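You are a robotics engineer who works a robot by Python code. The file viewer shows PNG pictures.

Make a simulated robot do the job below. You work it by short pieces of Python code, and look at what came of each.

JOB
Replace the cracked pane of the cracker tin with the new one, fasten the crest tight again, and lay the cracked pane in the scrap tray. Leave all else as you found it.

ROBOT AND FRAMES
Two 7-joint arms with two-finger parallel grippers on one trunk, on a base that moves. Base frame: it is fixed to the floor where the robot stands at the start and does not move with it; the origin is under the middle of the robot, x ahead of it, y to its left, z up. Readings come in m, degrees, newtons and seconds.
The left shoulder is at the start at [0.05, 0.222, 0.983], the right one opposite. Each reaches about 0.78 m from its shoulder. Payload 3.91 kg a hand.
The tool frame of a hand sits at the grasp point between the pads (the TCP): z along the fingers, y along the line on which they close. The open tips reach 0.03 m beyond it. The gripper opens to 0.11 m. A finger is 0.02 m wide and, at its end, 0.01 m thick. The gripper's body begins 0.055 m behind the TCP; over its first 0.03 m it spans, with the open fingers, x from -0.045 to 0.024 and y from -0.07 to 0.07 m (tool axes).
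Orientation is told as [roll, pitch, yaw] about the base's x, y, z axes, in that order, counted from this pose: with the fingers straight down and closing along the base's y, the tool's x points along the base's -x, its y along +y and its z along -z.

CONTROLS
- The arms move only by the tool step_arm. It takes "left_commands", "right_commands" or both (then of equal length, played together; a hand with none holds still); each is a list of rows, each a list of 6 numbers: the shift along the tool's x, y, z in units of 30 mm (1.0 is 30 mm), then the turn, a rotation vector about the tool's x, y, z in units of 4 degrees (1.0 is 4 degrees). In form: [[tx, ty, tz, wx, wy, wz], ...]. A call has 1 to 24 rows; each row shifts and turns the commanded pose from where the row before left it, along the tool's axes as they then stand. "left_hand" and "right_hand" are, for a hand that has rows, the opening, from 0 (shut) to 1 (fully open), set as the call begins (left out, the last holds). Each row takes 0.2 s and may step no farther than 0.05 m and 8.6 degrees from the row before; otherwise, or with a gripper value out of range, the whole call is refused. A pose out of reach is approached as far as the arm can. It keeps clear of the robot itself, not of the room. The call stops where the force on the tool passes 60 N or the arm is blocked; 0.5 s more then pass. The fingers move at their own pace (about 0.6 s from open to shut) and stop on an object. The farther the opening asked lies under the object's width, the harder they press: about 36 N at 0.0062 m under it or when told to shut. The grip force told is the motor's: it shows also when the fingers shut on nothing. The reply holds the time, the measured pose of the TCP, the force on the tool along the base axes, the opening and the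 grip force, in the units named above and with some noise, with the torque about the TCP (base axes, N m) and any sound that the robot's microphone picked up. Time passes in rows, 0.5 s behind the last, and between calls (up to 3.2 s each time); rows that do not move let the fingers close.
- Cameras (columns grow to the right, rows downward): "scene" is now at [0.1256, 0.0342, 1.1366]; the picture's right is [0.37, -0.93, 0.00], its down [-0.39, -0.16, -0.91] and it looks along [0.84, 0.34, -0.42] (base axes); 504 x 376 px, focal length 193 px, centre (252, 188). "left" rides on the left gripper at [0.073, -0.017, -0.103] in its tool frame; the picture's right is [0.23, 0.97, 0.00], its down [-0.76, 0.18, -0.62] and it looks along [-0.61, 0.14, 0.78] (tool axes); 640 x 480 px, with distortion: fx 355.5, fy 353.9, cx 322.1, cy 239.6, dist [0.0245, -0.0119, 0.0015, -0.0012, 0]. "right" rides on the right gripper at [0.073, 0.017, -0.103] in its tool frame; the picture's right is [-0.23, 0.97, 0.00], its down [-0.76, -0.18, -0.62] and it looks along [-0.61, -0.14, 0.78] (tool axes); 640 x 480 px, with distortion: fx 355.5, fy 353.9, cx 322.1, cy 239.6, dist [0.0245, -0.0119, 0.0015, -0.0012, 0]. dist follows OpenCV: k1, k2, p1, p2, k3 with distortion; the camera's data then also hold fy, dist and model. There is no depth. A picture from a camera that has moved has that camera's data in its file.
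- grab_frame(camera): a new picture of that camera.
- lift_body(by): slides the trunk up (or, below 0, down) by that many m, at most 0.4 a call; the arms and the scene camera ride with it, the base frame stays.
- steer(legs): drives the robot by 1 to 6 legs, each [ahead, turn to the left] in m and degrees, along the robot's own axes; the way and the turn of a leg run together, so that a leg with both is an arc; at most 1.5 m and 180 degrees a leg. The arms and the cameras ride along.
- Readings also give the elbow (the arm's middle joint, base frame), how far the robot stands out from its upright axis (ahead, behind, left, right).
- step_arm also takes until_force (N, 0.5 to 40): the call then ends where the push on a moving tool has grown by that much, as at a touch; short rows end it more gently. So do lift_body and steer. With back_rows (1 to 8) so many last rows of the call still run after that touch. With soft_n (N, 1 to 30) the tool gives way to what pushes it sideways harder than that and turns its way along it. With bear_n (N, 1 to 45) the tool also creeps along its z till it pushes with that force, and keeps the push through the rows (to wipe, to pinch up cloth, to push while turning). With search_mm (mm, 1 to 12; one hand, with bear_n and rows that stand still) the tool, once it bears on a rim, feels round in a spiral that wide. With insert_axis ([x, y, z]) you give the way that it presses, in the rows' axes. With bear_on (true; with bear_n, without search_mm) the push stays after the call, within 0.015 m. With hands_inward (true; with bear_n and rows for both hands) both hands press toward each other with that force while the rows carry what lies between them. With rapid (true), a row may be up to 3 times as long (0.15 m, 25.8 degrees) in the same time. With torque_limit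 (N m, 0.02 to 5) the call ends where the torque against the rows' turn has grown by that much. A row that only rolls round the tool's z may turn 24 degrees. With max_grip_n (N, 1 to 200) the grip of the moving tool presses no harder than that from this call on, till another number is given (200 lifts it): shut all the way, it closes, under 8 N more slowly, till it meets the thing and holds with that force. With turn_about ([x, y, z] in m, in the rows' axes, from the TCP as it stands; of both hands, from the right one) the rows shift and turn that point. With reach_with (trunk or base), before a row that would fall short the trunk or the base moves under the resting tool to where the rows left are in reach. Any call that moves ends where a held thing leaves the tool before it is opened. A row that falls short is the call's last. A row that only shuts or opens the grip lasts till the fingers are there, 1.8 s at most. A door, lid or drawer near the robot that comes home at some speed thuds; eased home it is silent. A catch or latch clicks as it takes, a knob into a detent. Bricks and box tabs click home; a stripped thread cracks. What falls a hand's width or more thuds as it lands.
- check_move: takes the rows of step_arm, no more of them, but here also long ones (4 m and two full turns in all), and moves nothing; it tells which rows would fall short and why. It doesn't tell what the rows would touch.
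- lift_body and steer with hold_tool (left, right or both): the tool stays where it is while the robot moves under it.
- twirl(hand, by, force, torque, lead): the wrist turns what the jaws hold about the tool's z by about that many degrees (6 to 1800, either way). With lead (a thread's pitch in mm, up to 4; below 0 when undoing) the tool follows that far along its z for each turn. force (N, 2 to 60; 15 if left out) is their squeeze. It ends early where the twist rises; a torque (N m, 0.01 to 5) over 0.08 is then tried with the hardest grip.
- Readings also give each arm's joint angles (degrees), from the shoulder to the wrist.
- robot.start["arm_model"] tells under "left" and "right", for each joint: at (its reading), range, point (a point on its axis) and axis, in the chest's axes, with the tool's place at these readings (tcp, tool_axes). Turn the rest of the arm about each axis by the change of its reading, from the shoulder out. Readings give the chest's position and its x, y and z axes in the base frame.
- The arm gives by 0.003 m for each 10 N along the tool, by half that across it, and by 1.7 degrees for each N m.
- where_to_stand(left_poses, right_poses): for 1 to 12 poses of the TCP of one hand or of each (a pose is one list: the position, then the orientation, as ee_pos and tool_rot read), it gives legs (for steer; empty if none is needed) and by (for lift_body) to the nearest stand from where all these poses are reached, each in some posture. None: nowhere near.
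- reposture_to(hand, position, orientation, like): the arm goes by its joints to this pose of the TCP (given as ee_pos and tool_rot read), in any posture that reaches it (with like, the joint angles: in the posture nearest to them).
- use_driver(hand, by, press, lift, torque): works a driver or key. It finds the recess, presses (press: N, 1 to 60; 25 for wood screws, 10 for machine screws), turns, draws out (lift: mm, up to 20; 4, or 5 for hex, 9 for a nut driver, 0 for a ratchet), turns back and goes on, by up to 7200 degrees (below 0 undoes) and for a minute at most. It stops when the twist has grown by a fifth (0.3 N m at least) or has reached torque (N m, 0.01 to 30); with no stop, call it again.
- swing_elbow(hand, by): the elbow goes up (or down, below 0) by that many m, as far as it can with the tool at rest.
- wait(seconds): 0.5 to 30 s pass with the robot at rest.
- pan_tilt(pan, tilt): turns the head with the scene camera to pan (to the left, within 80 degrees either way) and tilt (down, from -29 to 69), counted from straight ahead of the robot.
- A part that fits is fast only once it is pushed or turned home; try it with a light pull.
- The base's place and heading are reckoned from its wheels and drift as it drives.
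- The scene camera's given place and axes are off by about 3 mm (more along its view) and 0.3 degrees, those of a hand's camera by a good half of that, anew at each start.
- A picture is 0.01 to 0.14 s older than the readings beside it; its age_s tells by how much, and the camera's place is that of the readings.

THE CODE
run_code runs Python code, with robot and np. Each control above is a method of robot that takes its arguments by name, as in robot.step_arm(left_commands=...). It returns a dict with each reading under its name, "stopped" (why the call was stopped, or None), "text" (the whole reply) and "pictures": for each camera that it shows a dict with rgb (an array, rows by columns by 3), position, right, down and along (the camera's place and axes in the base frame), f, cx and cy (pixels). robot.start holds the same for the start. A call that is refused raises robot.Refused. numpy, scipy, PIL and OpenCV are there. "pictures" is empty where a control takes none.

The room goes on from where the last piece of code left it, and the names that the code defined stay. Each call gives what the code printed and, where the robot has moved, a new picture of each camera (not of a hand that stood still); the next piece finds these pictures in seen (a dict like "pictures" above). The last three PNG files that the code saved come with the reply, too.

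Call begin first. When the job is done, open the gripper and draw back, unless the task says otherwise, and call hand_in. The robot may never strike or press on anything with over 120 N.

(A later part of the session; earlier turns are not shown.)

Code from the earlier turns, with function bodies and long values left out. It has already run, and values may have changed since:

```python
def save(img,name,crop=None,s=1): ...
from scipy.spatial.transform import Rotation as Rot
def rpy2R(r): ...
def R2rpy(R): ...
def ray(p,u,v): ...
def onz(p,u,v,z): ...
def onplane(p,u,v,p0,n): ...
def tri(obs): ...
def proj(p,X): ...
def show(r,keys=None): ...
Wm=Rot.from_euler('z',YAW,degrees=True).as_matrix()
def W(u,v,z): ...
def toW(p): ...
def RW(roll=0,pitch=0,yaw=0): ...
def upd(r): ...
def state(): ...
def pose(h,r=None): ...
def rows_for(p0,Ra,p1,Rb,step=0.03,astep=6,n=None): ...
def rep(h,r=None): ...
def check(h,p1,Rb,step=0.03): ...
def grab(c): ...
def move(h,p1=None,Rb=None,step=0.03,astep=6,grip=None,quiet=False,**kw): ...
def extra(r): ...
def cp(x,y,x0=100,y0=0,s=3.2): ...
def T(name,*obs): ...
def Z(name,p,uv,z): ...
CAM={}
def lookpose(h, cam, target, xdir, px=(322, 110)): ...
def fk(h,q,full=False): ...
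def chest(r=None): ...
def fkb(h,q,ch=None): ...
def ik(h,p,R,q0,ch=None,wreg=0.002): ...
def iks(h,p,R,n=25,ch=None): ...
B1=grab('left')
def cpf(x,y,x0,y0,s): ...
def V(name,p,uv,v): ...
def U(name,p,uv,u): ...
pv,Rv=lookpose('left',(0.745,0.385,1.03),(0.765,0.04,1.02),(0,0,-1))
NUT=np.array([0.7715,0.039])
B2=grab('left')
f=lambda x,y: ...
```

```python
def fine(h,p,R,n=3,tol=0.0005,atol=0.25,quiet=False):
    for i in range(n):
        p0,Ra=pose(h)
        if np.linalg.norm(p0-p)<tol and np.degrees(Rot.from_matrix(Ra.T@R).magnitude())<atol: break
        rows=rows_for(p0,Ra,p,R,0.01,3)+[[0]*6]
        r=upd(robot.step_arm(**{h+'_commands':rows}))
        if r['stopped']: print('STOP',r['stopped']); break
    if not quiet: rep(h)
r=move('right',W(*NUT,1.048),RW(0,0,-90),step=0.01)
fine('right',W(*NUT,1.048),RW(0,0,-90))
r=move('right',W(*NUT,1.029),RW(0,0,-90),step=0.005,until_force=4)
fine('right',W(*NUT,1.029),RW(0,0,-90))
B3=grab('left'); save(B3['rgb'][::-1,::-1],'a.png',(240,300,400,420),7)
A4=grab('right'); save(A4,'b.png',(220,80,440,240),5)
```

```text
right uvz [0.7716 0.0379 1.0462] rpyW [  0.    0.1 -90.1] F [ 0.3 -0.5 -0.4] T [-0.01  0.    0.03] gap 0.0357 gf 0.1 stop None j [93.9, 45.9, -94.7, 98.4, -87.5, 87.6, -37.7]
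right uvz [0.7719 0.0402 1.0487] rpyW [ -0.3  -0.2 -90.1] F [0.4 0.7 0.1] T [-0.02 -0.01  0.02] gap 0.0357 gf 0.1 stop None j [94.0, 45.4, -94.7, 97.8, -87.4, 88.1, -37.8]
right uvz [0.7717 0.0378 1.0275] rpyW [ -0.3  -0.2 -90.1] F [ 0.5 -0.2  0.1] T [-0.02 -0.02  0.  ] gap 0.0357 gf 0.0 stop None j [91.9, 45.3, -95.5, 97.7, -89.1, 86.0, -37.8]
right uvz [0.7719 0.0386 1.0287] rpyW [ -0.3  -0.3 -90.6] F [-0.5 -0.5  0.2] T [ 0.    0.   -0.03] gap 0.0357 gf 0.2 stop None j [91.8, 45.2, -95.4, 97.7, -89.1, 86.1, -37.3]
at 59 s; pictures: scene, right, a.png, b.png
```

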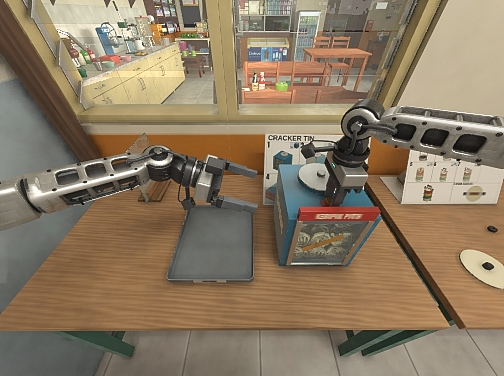

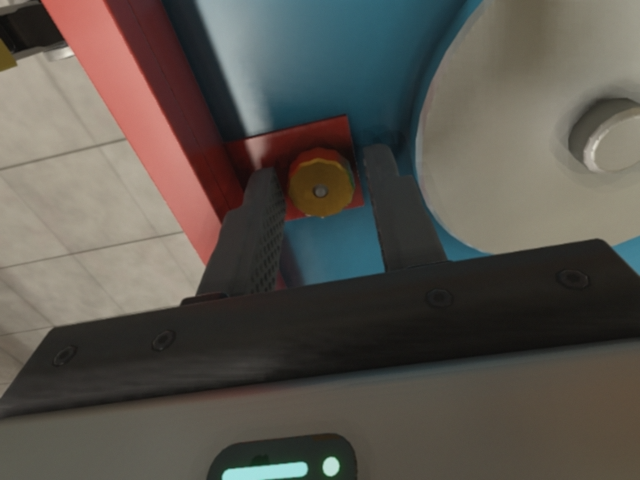

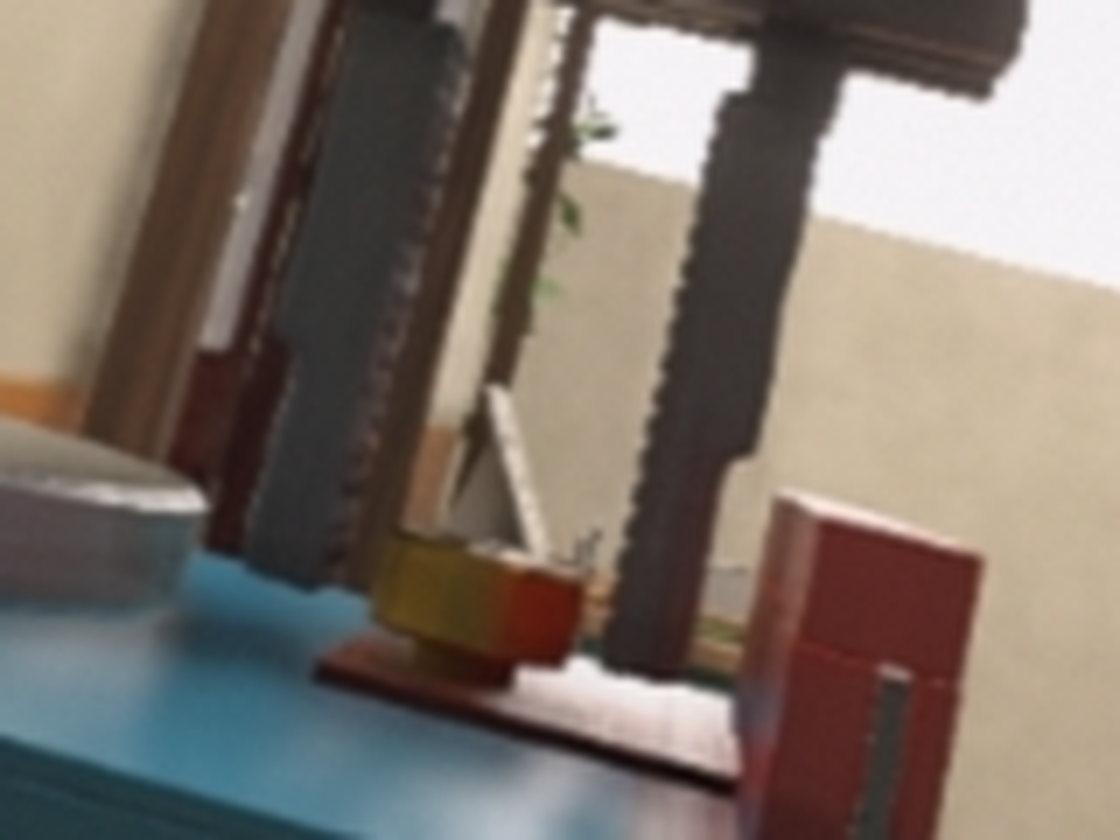

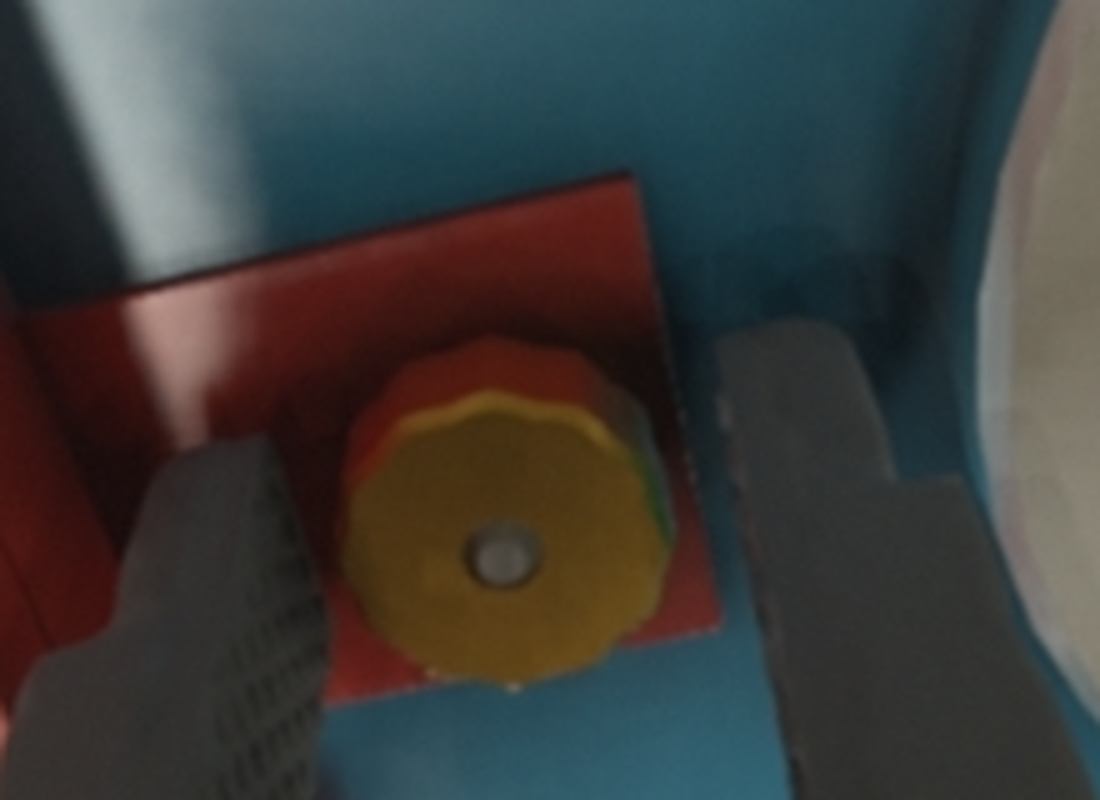

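```python
NUT=np.array([0.7708,0.039])
fine('right',W(*NUT,1.0285),RW(0,0,-90))
r=upd(robot.step_arm(right_commands=[[0]*6]*8,right_hand=0,max_grip_n=40)); rep('right')
for i in range(4):
    r=upd(robot.step_arm(right_commands=[[0,0,0,0,0,-0.25]]*3+[[0]*6]*2,torque_limit=0.5)); rep('right'); print(extra(r)[1])
    if r['stopped']: break
B4=grab('left'); save(B4['rgb'][::-1,::-1],'a.png',(240,300,400,420),7)
A5=grab('right'); save(A5,'b.png',(220,80,440,240),5)
```

```text
right uvz [0.7706 0.0412 1.029 ] rpyW [ -0.3   0.3 -89.9] F [-0.2 -0.3 -0.5] T [-0.01 -0.01  0.  ] gap 0.0357 gf 0.1 stop None j [91.8, 45.6, -95.2, 98.2, -88.9, 85.9, -37.7]
right uvz [0.7696 0.0398 1.0294] rpyW [ -0.2   0.4 -90. ] F [ 2.2 -0.4 -0.6] T [-0.02  0.   -0.05] gap 0.0266 gf 35.9 stop None j [91.8, 45.7, -95.1, 98.2, -88.9, 85.9, -37.8]
right uvz [0.7696 0.0398 1.0294] rpyW [ -0.2   0.4 -87.1] F [ 2.9 -0.1 -0.6] T [ 0.    0.01 -0.03] gap 0.0266 gf 35.9 stop None j [91.7, 45.7, -95.0, 98.3, -89.0, 85.9, -40.8]
['left_mean force: [0.01, -0.11, -0.02]', 'right_mean force: [2.36, 0.38, 0.78]', "right joints allow a turn about the tool's z of: [210.0, -130.0]"]
right uvz [0.7696 0.0398 1.0294] rpyW [ -0.2   0.5 -83.9] F [ 0.1 -0.2  0.1] T [ 0.01 -0.05 -0.06] gap 0.0266 gf 35.9 stop None j [91.6, 45.7, -94.9, 98.1, -89.0, 86.0, -43.9]
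['left_mean force: [-0.36, -0.49, -0.27]', 'right_mean force: [-0.18, -0.12, 0.75]', "right joints allow a turn about the tool's z of: [210.0, -120.0]"]
right uvz [0.7695 0.0398 1.0294] rpyW [ -0.2   0.4 -80.8] F [ 0.3 -0.3  2.1] T [-0.03  0.03 -0.08] gap 0.0266 gf 35.6 stop None j [91.6, 45.7, -94.9, 98.1, -89.0, 86.1, -47.0]
['left_mean force: [0.13, -0.18, -0.13]', 'right_mean force: [-0.17, -0.33, 2.59]', "right joints allow a turn about the tool's z of: [220.0, -120.0]"]
right uvz [0.7695 0.0397 1.0294] rpyW [ -0.2   0.5 -78.1] F [0.1 0.3 0.6] T [ 0.04 -0.04 -0.04] gap 0.0266 gf 36.6 stop None j [91.5, 45.7, -94.8, 98.1, -89.1, 86.1, -49.7]
['left_mean force: [-0.16, -0.22, -0.3]', 'right_mean force: [-0.09, 0.14, 0.31]', "right joints allow a turn about the tool's z of: [220.0, -120.0]"]
at 67 s; pictures: scene, right, a.png, b.png
```

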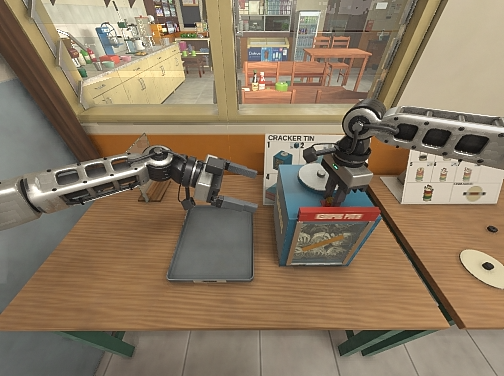

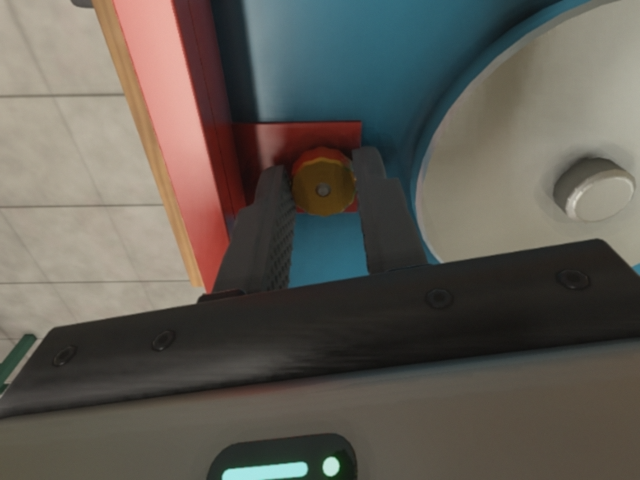

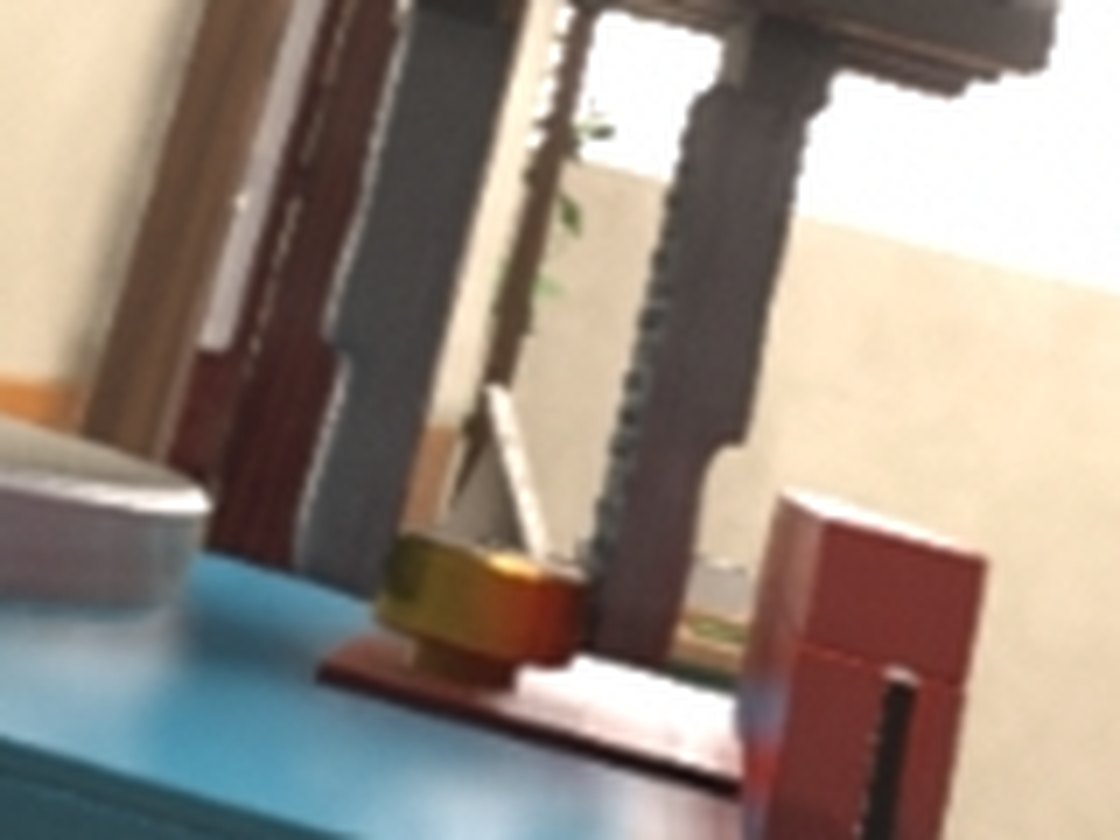

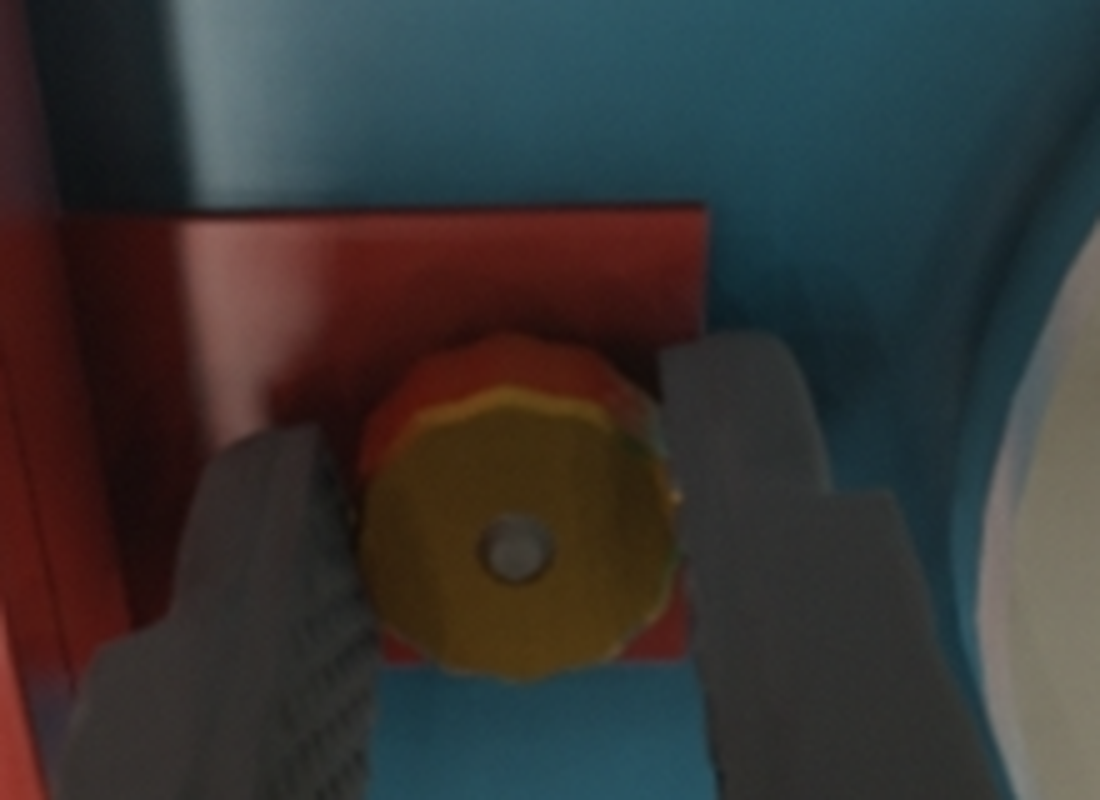

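```python
r=upd(robot.twirl(hand='right',by=-720,force=15,lead=-1.0)); rep('right'); print(extra(r)[1])
B5=grab('left'); save(B5['rgb'][::-1,::-1],'a.png',(240,300,400,420),7)
A6=grab('right'); save(A6,'b.png',(220,80,440,240),5)
```

```text
right uvz [0.7708 0.0393 1.0323] rpyW [ -0.6   0.1 -77.7] F [-0.3  0.7 -0.1] T [-0.04 -0.02  0.01] gap 0.0421 gf 0.0 stop None j [76.2, 44.3, -73.7, 97.7, -98.3, 98.1, -50.9]
['left_mean force: [-0.11, 0.18, 0.03]', 'right_mean force: [0.21, 0.25, -0.02]', 'fingers rolled: -720.0', 'strokes: 6']
at 122 s; pictures: scene, right, a.png, b.png
```

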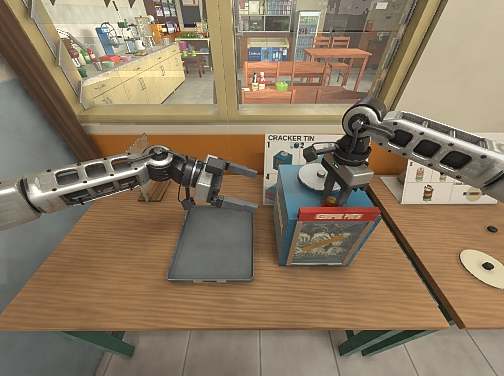

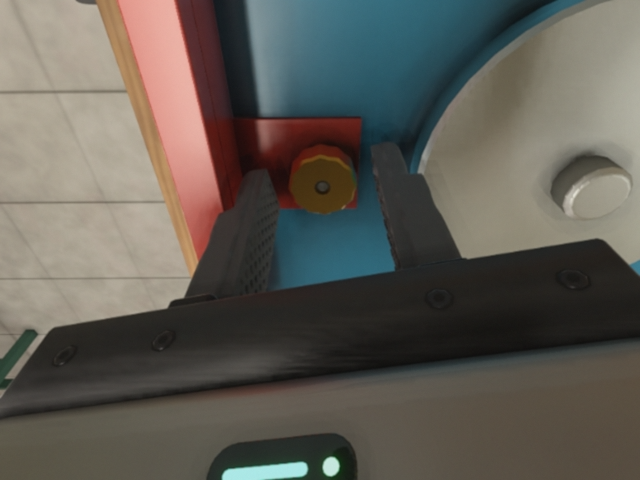

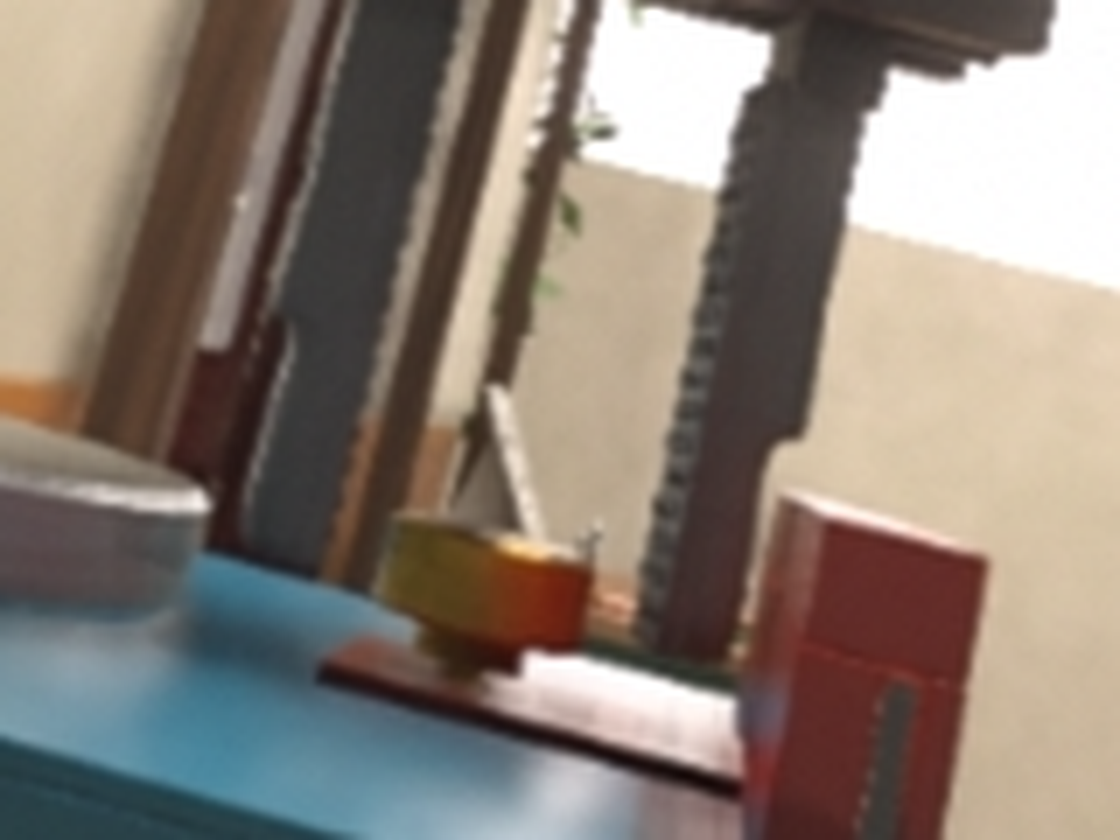

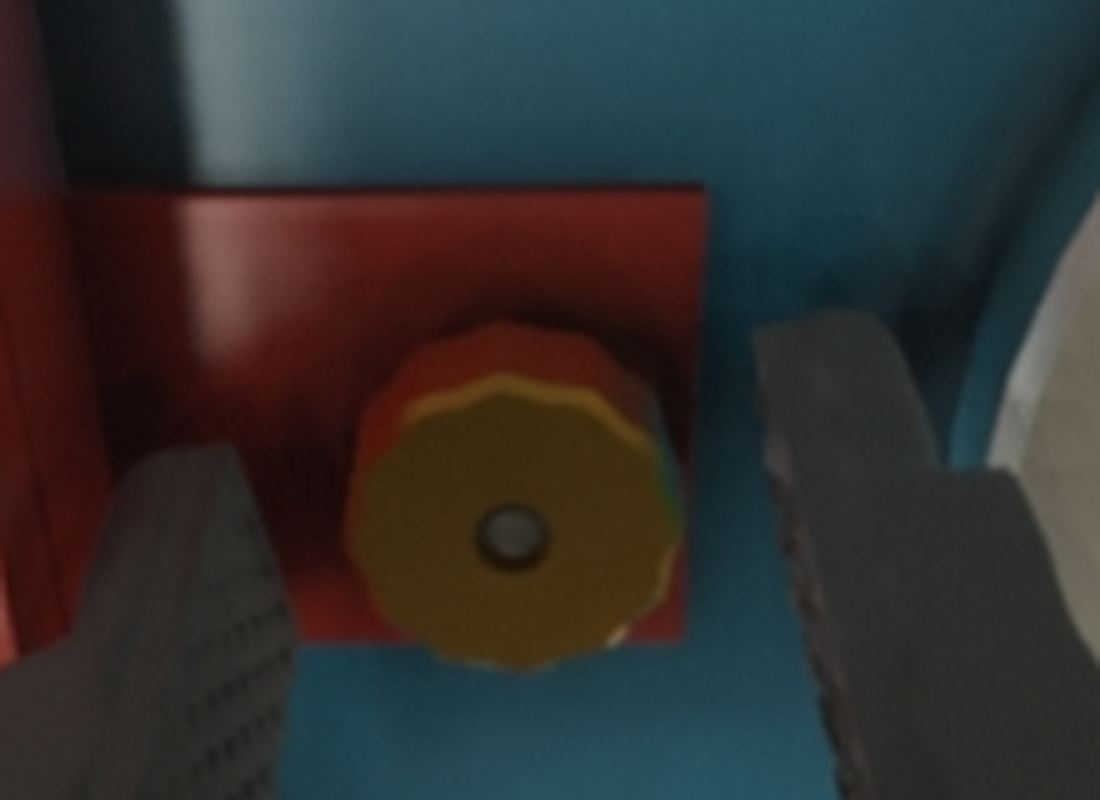

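```python
import time
t0=time.time()
r=upd(robot.twirl(hand='right',by=-1800,force=15,lead=-1.0)); rep('right'); print(extra(r)[1])
B6=grab('left'); save(B6['rgb'][::-1,::-1],'a.png',(240,300,400,420),7)
A7=grab('right'); save(A7,'b.png',(220,80,440,240),5)
print(time.time()-t0)
```

```text
right uvz [0.7715 0.0415 1.0359] rpyW [-0.5  0.5 22.2] F [ 0.3 -0.6 -0.8] T [0.01 0.02 0.05] gap 0.0422 gf 0.0 stop None j [76.5, 44.0, -73.3, 98.1, -98.8, 99.0, -150.4]
['left_mean force: [-0.03, 0.18, 0.28]', 'right_mean force: [0.04, -0.03, 0.04]', 'fingers rolled: -1000.0', 'strokes: 7']
44.11860966682434
at 191 s; pictures: scene, right, a.png, b.png
```

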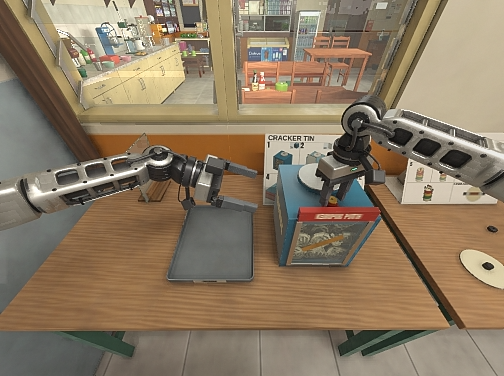

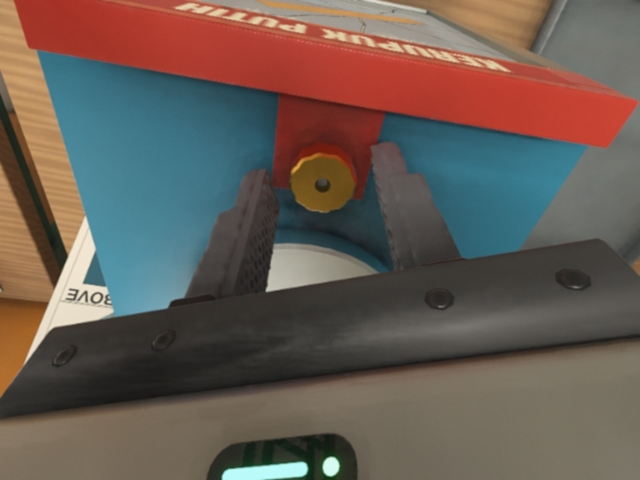

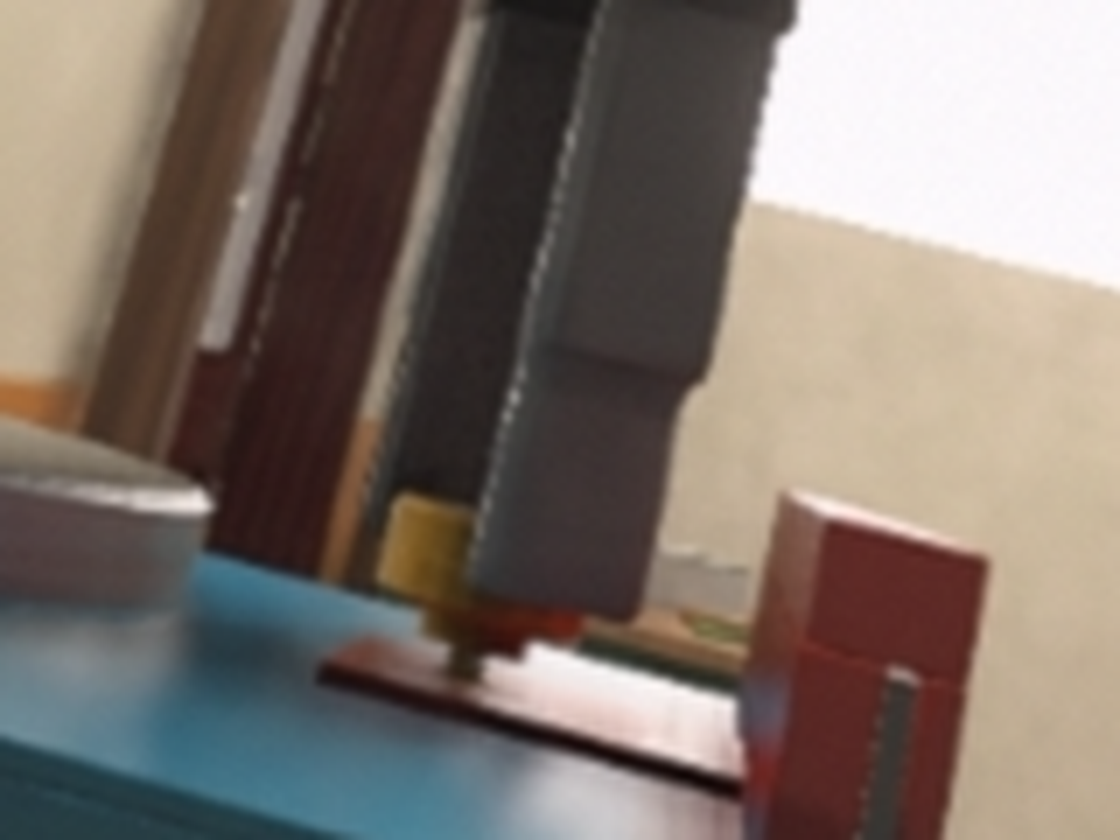

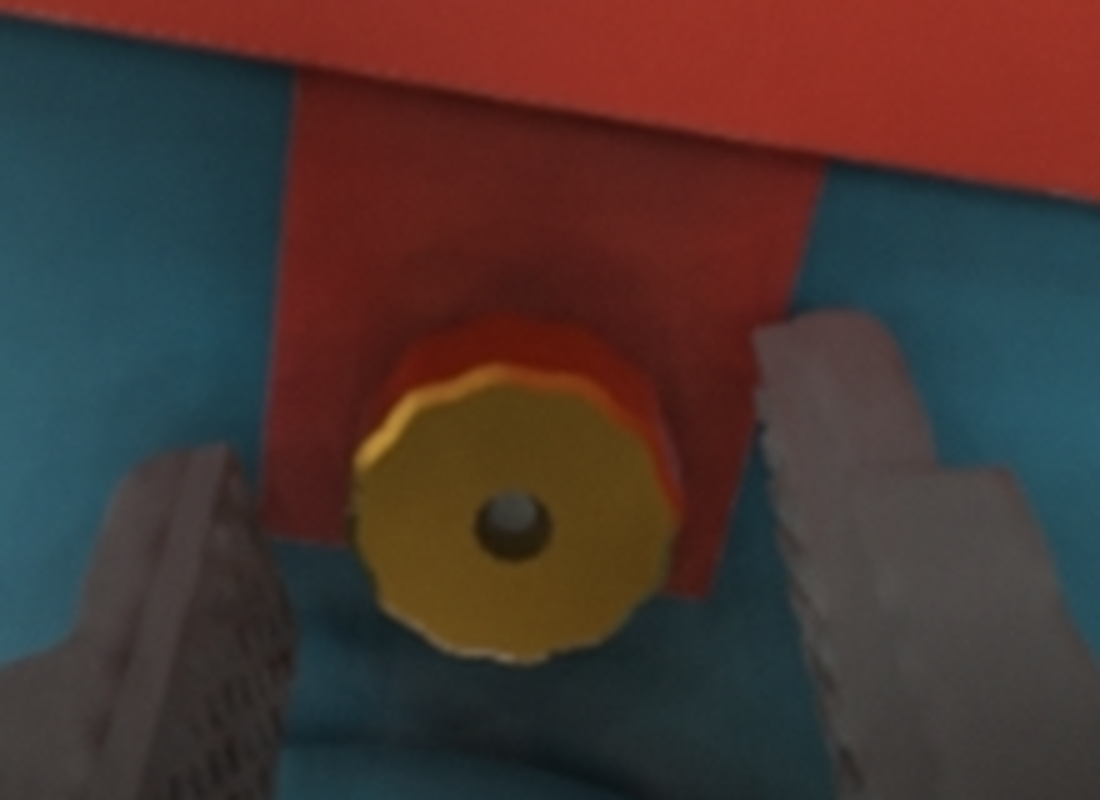

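```python
turns=(720+1000+12)/360
NUT=np.array([0.7703,0.0397])
r=move('right',W(*NUT,1.029+turns*0.001),RW(0,0,-130),astep=8,quiet=True)
fine('right',W(*NUT,1.029+turns*0.001),RW(0,0,-130))
r=upd(robot.twirl(hand='right',by=-1000,force=15,lead=-1.0)); rep('right'); print(extra(r)[1])
B6=grab('left'); save(B6['rgb'][::-1,::-1],'a.png',(240,300,400,420),7)
A7=grab('right'); save(A7,'b.png',(220,80,440,240),5)
```

```text
right uvz [0.7696 0.0408 1.0359] rpyW [   0.1    0.1 -130.2] F [-0.5  0.3  0.3] T [-0.   -0.02  0.  ] gap 0.0422 gf 0.1 stop None j [70.5, 42.9, -65.4, 98.8, -102.7, 102.8, 1.5]
right uvz [0.7707 0.0392 1.041 ] rpyW [-0.   0.1 20.2] F [ 0.4 -0.1 -0.7] T [-0.02  0.01 -0.01] gap 0.027 gf 13.8 stop it has come off its thread and is still held j [76.5, 44.3, -72.5, 98.5, -98.4, 99.2, -148.3]
['fingers rolled: -390.0', 'strokes: 5']
at 229 s; pictures: scene, right, a.png, b.png
```

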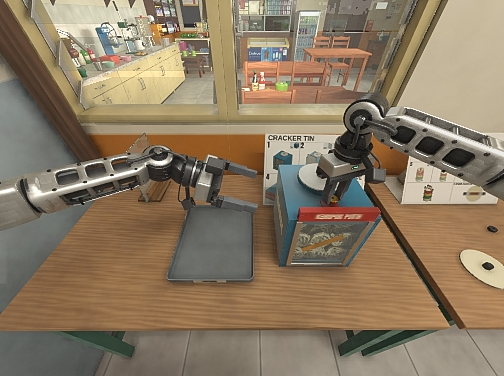

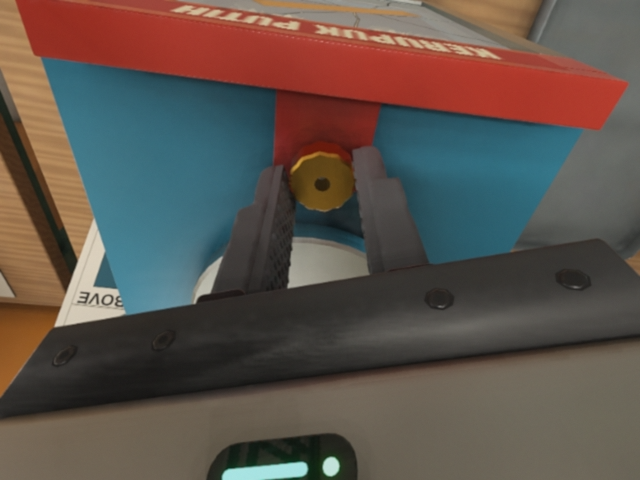

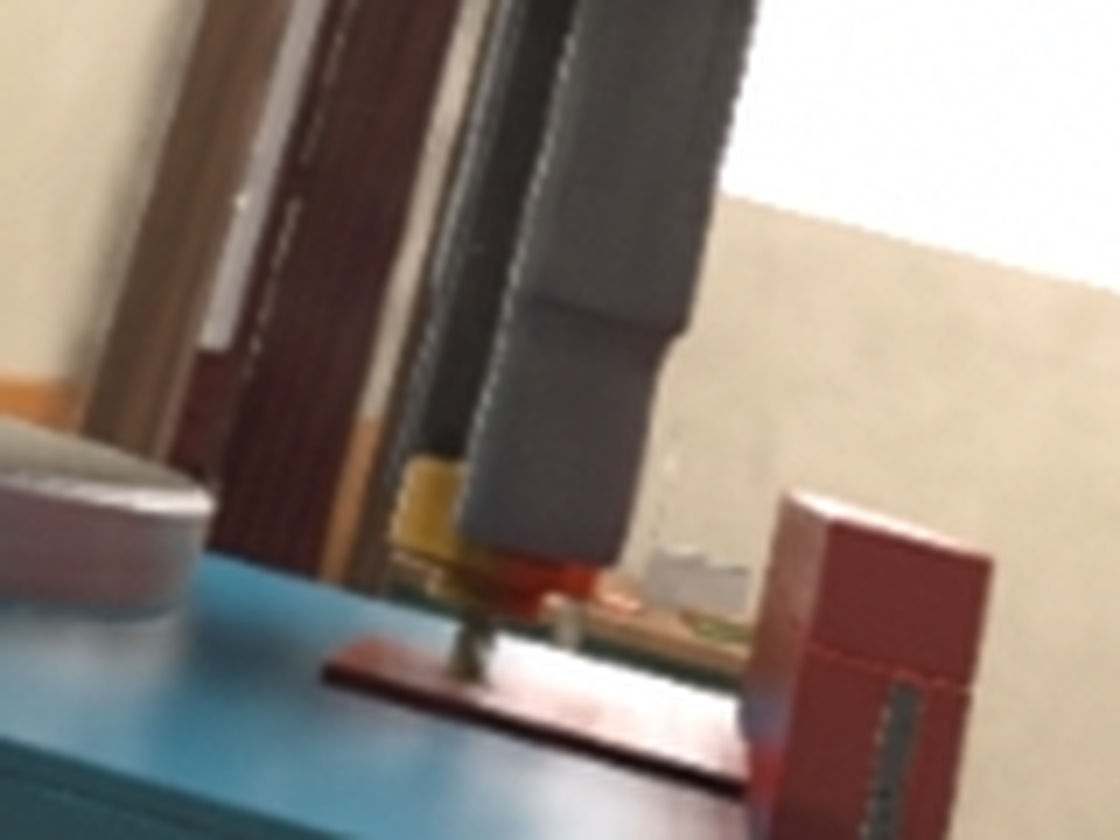

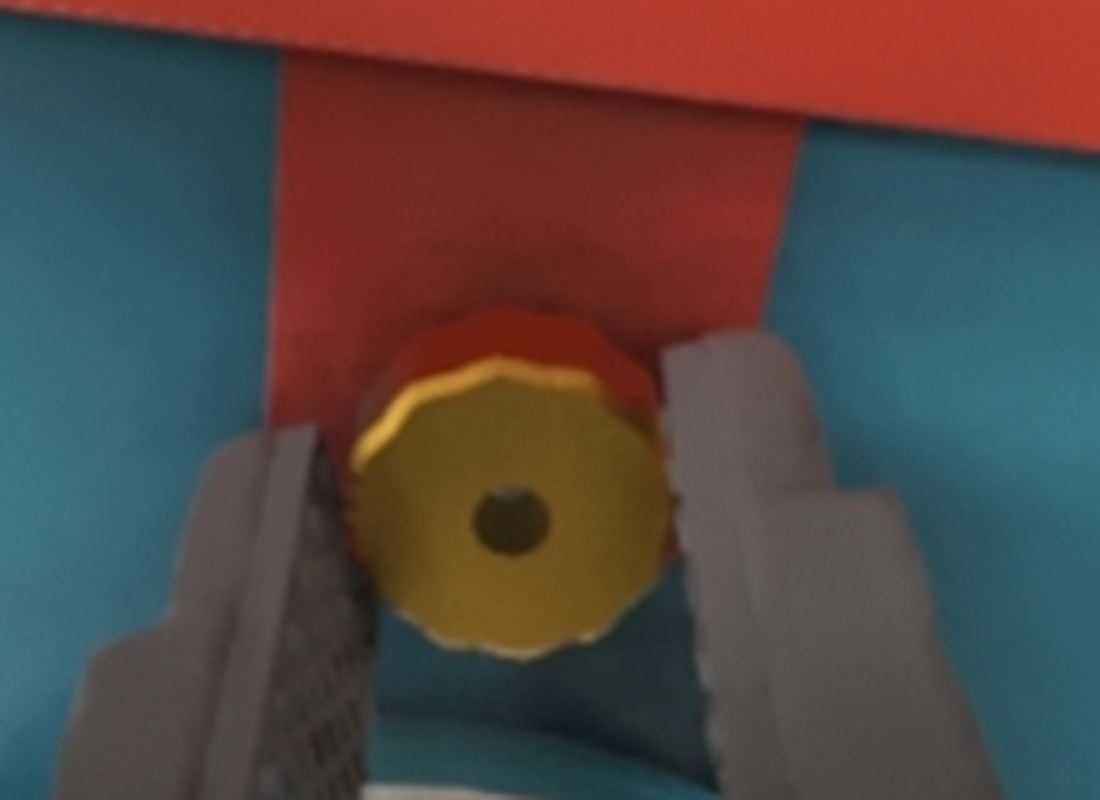

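```python
NUTREF=A7; print(toW(pose('right')[0]))
p0,Ra=pose('right')
r=move('right',p0+np.array([0,0,0.02]),Ra,step=0.004,until_force=4)
B7=grab('left'); save(B7['rgb'][::-1,::-1],'a.png',(240,300,400,420),7)
r=move('right',W(0.7705,0.0395,1.10),RW(0,0,0),step=0.015)
A8=grab('right'); save(A8,'b.png',(220,60,440,240),5)
r=move('right',W(0.62,-0.16,1.10),RW(0,0,0),step=0.02)
c=check('right',W(0.62,-0.16,0.785),RW(0,0,0))
```

```text
[0.7707 0.0392 1.041 ]
right uvz [0.7704 0.0398 1.0608] rpyW [-0.   0.1 20.2] F [ 0.3  0.1 -0.6] T [0.02 0.03 0.01] gap 0.0267 gf 34.3 stop None j [78.5, 44.1, -71.5, 98.4, -96.8, 101.4, -148.1]
right uvz [0.7713 0.0391 1.1001] rpyW [-0.  -0.1 -0.1] F [-0.5  0.4  0. ] T [-0.   -0.02  0.  ] gap 0.0267 gf 34.2 stop None j [85.6, 43.9, -73.1, 97.3, -91.6, 104.1, -127.3]
right uvz [ 0.6192 -0.1602  1.1004] rpyW [0.  0.1 0. ] F [ 1.3  0.3 -0.6] T [ 0.    0.01 -0.02] gap 0.0267 gf 34.7 stop None j [78.6, 93.1, -66.8, 120.4, -83.3, 100.0, -152.3]
every row is in reach
at 235 s; pictures: scene, right, a.png, b.png
```

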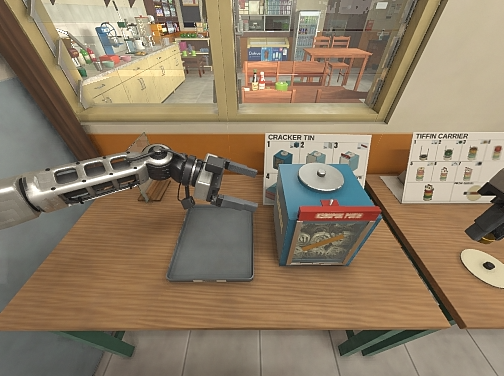

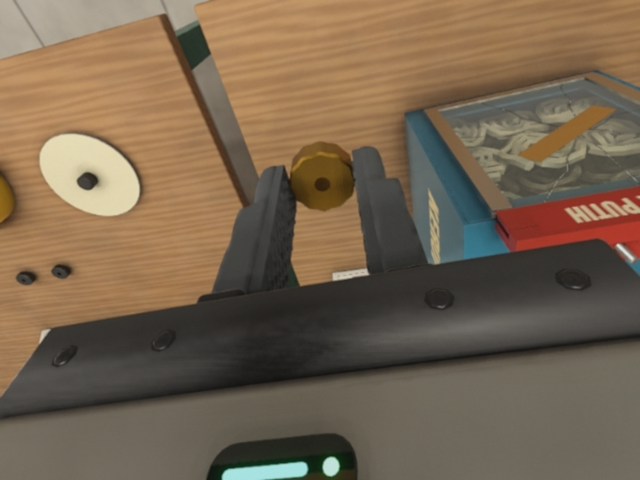

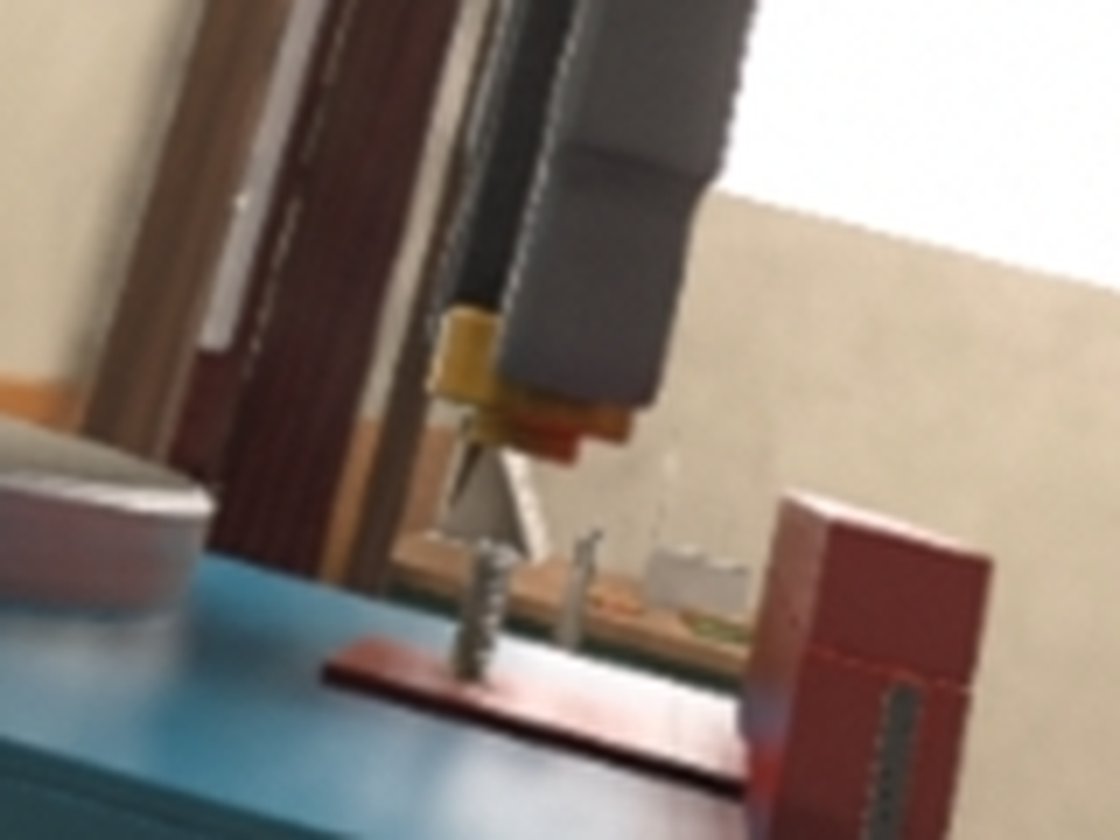

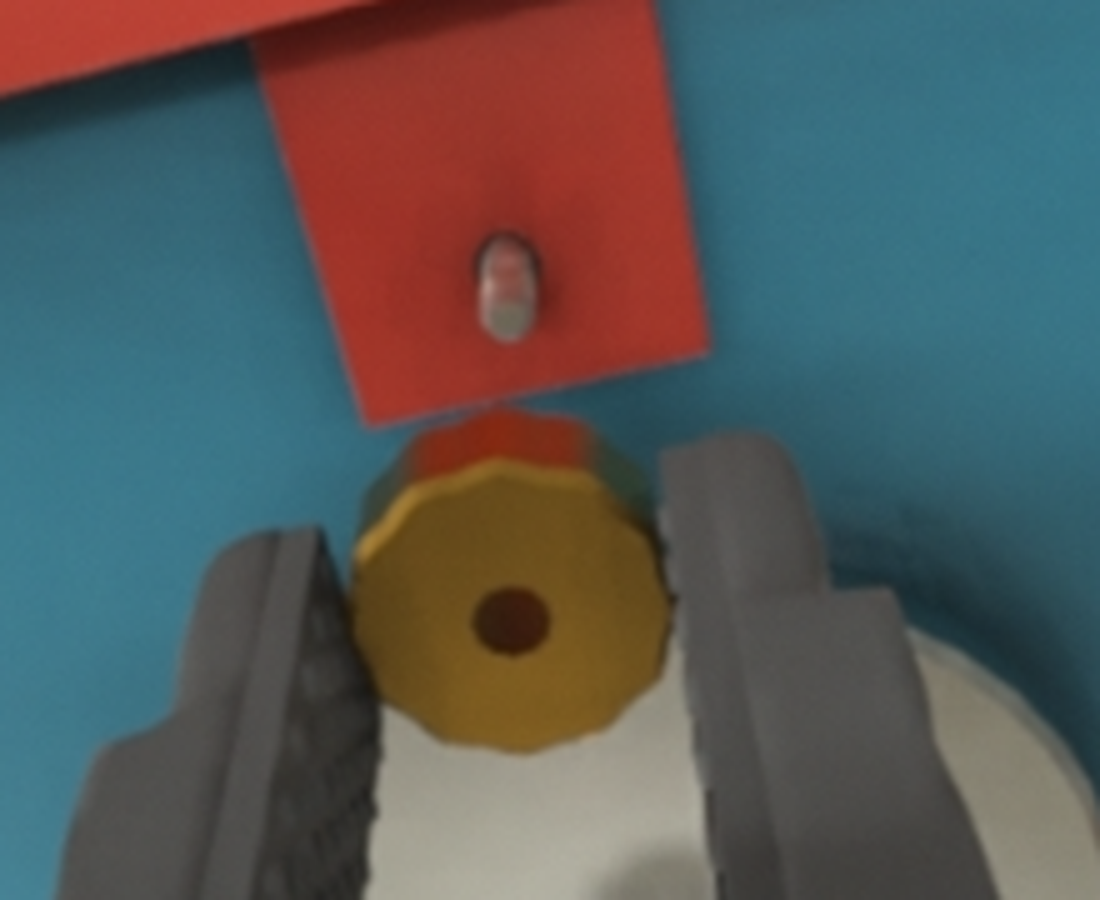

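```python
r=move('right',W(0.62,-0.16,0.82),RW(0,0,0),step=0.025)
fine('right',W(0.62,-0.16,0.82),RW(0,0,0))
r=move('right',W(0.62,-0.16,0.775),RW(0,0,0),step=0.002,until_force=3)
```

```text
right uvz [ 0.621  -0.1583  0.8189] rpyW [-0.   0.1  0.1] F [-0.2  0.6 -0.5] T [ 0.01 -0.01  0.01] gap 0.0267 gf 33.7 stop None j [49.7, 78.3, -90.4, 103.8, -110.2, 54.1, -148.1]
right uvz [ 0.6194 -0.1604  0.8199] rpyW [0.  0.2 0.1] F [0.4 0.4 0.1] T [0.02 0.02 0.  ] gap 0.0267 gf 34.6 stop None j [49.6, 78.8, -90.3, 104.1, -110.0, 54.0, -148.4]
right uvz [ 0.6191 -0.1614  0.7789] rpyW [ 0.  -0.1 -0.3] F [-0.4 -0.3 -0.1] T [0.   0.   0.04] gap 0.0267 gf 34.1 stop stopped in row 23 (right hand): the force on the tool changed by as much as was asked; the commanded pose now lies on the row's line, as far along as the tool got j [50.0, 74.0, -96.7, 97.8, -111.5, 47.7, -147.0]
  SHORT by 0.0043 0.3 ({"right joints allow a turn about the tool's z of": [320.0, -20.0], 'stopped in row 23 (right hand)': "the force on the tool changed by as much as was asked; the commanded pose now lies on the row's line, as far along as the tool got"}, ["right joints allow a turn about the tool's z of: [320.0, -20.0]", "stopped in row 23 (right hand): the force on the tool changed by as much as was asked; the commanded pose now lies on the row's line, as far along as the tool got"])
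at 244 s; pictures: scene, right
```

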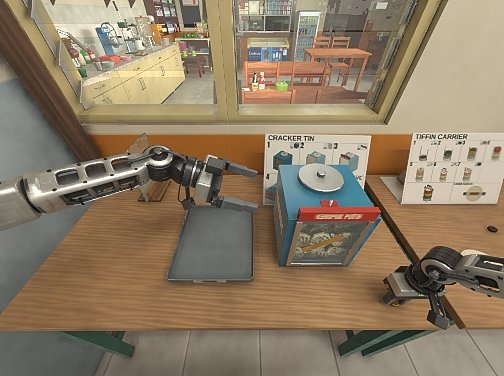

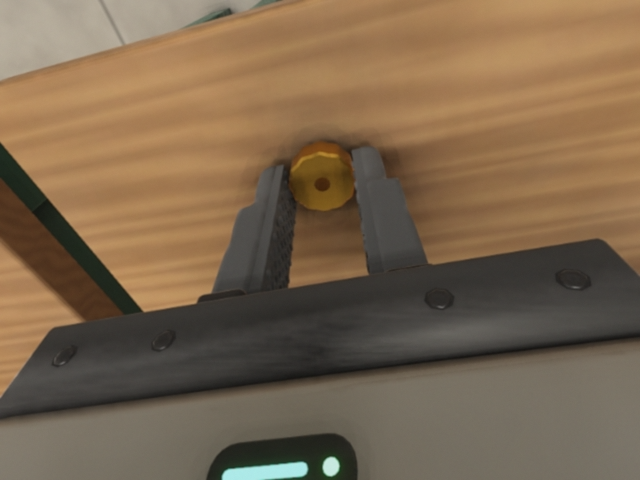

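```python
def mf(h,n=3):
    r=upd(robot.step_arm(**{h+'_commands':[[0]*6]*n})); return toW(r[h+'_mean force'])
def nudge(h,d,n=1,hold=3,**kw):
    p0,Ra=pose(h); t=Ra.T@W(*d)/0.03/n
    r=upd(robot.step_arm(**{h+'_commands':[[float(x) for x in t]+[0,0,0]]*n+[[0]*6]*hold},**kw))
    F=toW(r.get(h+'_mean force',r[h+'_wrist_force']))
    print(h,'uvz',toW(r[h+'_ee_pos']),'F',F.round(2),'T',toW(r[h+'_wrist_torque']).round(2),'gap',r[h+'_finger_gap'],r['stopped'] or '',*[f'{k}:{r[k]}' for k in r if 'sound' in k or 'heard' in k])
    return F
for i in range(5):
    F=nudge('right',(0,0,-0.0005))
    if F[2]>1.0: break
NUTPARK=toW(pose('right')[0]); print(NUTPARK)
r=upd(robot.step_arm(right_commands=[[0]*6]*4,right_hand=0.045/0.11)); rep('right'); print(extra(r)[1])
A9=grab('right'); save(A9,'a.png',(220,80,440,240),4)
r=move('right',W(0.62,-0.16,0.86),RW(0,0,0),step=0.01)
```

```text
right uvz [ 0.6193 -0.1614  0.7789] F [-0.67 -0.08 -0.07] T [0.   0.   0.01] gap 0.0267 
right uvz [ 0.6193 -0.1614  0.7789] F [-0.28 -0.18  2.85] T [-0.03  0.06  0.01] gap 0.0267 
[ 0.6193 -0.1614  0.7789]
right uvz [ 0.6196 -0.1607  0.7776] rpyW [ 0.  -0.1 -0.3] F [0.  0.5 0.5] T [0.   0.01 0.01] gap 0.0448 gf 0.1 stop None j [50.0, 73.9, -96.8, 97.6, -111.6, 47.6, -146.9]
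['left_mean force: [0.03, 0.43, 0.02]', 'right_mean force: [-0.23, -0.04, 0.52]', "right joints allow a turn about the tool's z of: [320.0, -20.0]"]
right uvz [ 0.6201 -0.16    0.8595] rpyW [-0.1 -0.2  0.3] F [0.4 0.9 0.9] T [-0.   -0.01 -0.02] gap 0.0448 gf 0.0 stop None j [56.0, 83.6, -91.3, 110.1, -107.7, 58.6, -148.8]
at 249 s; pictures: scene, right, a.png
```

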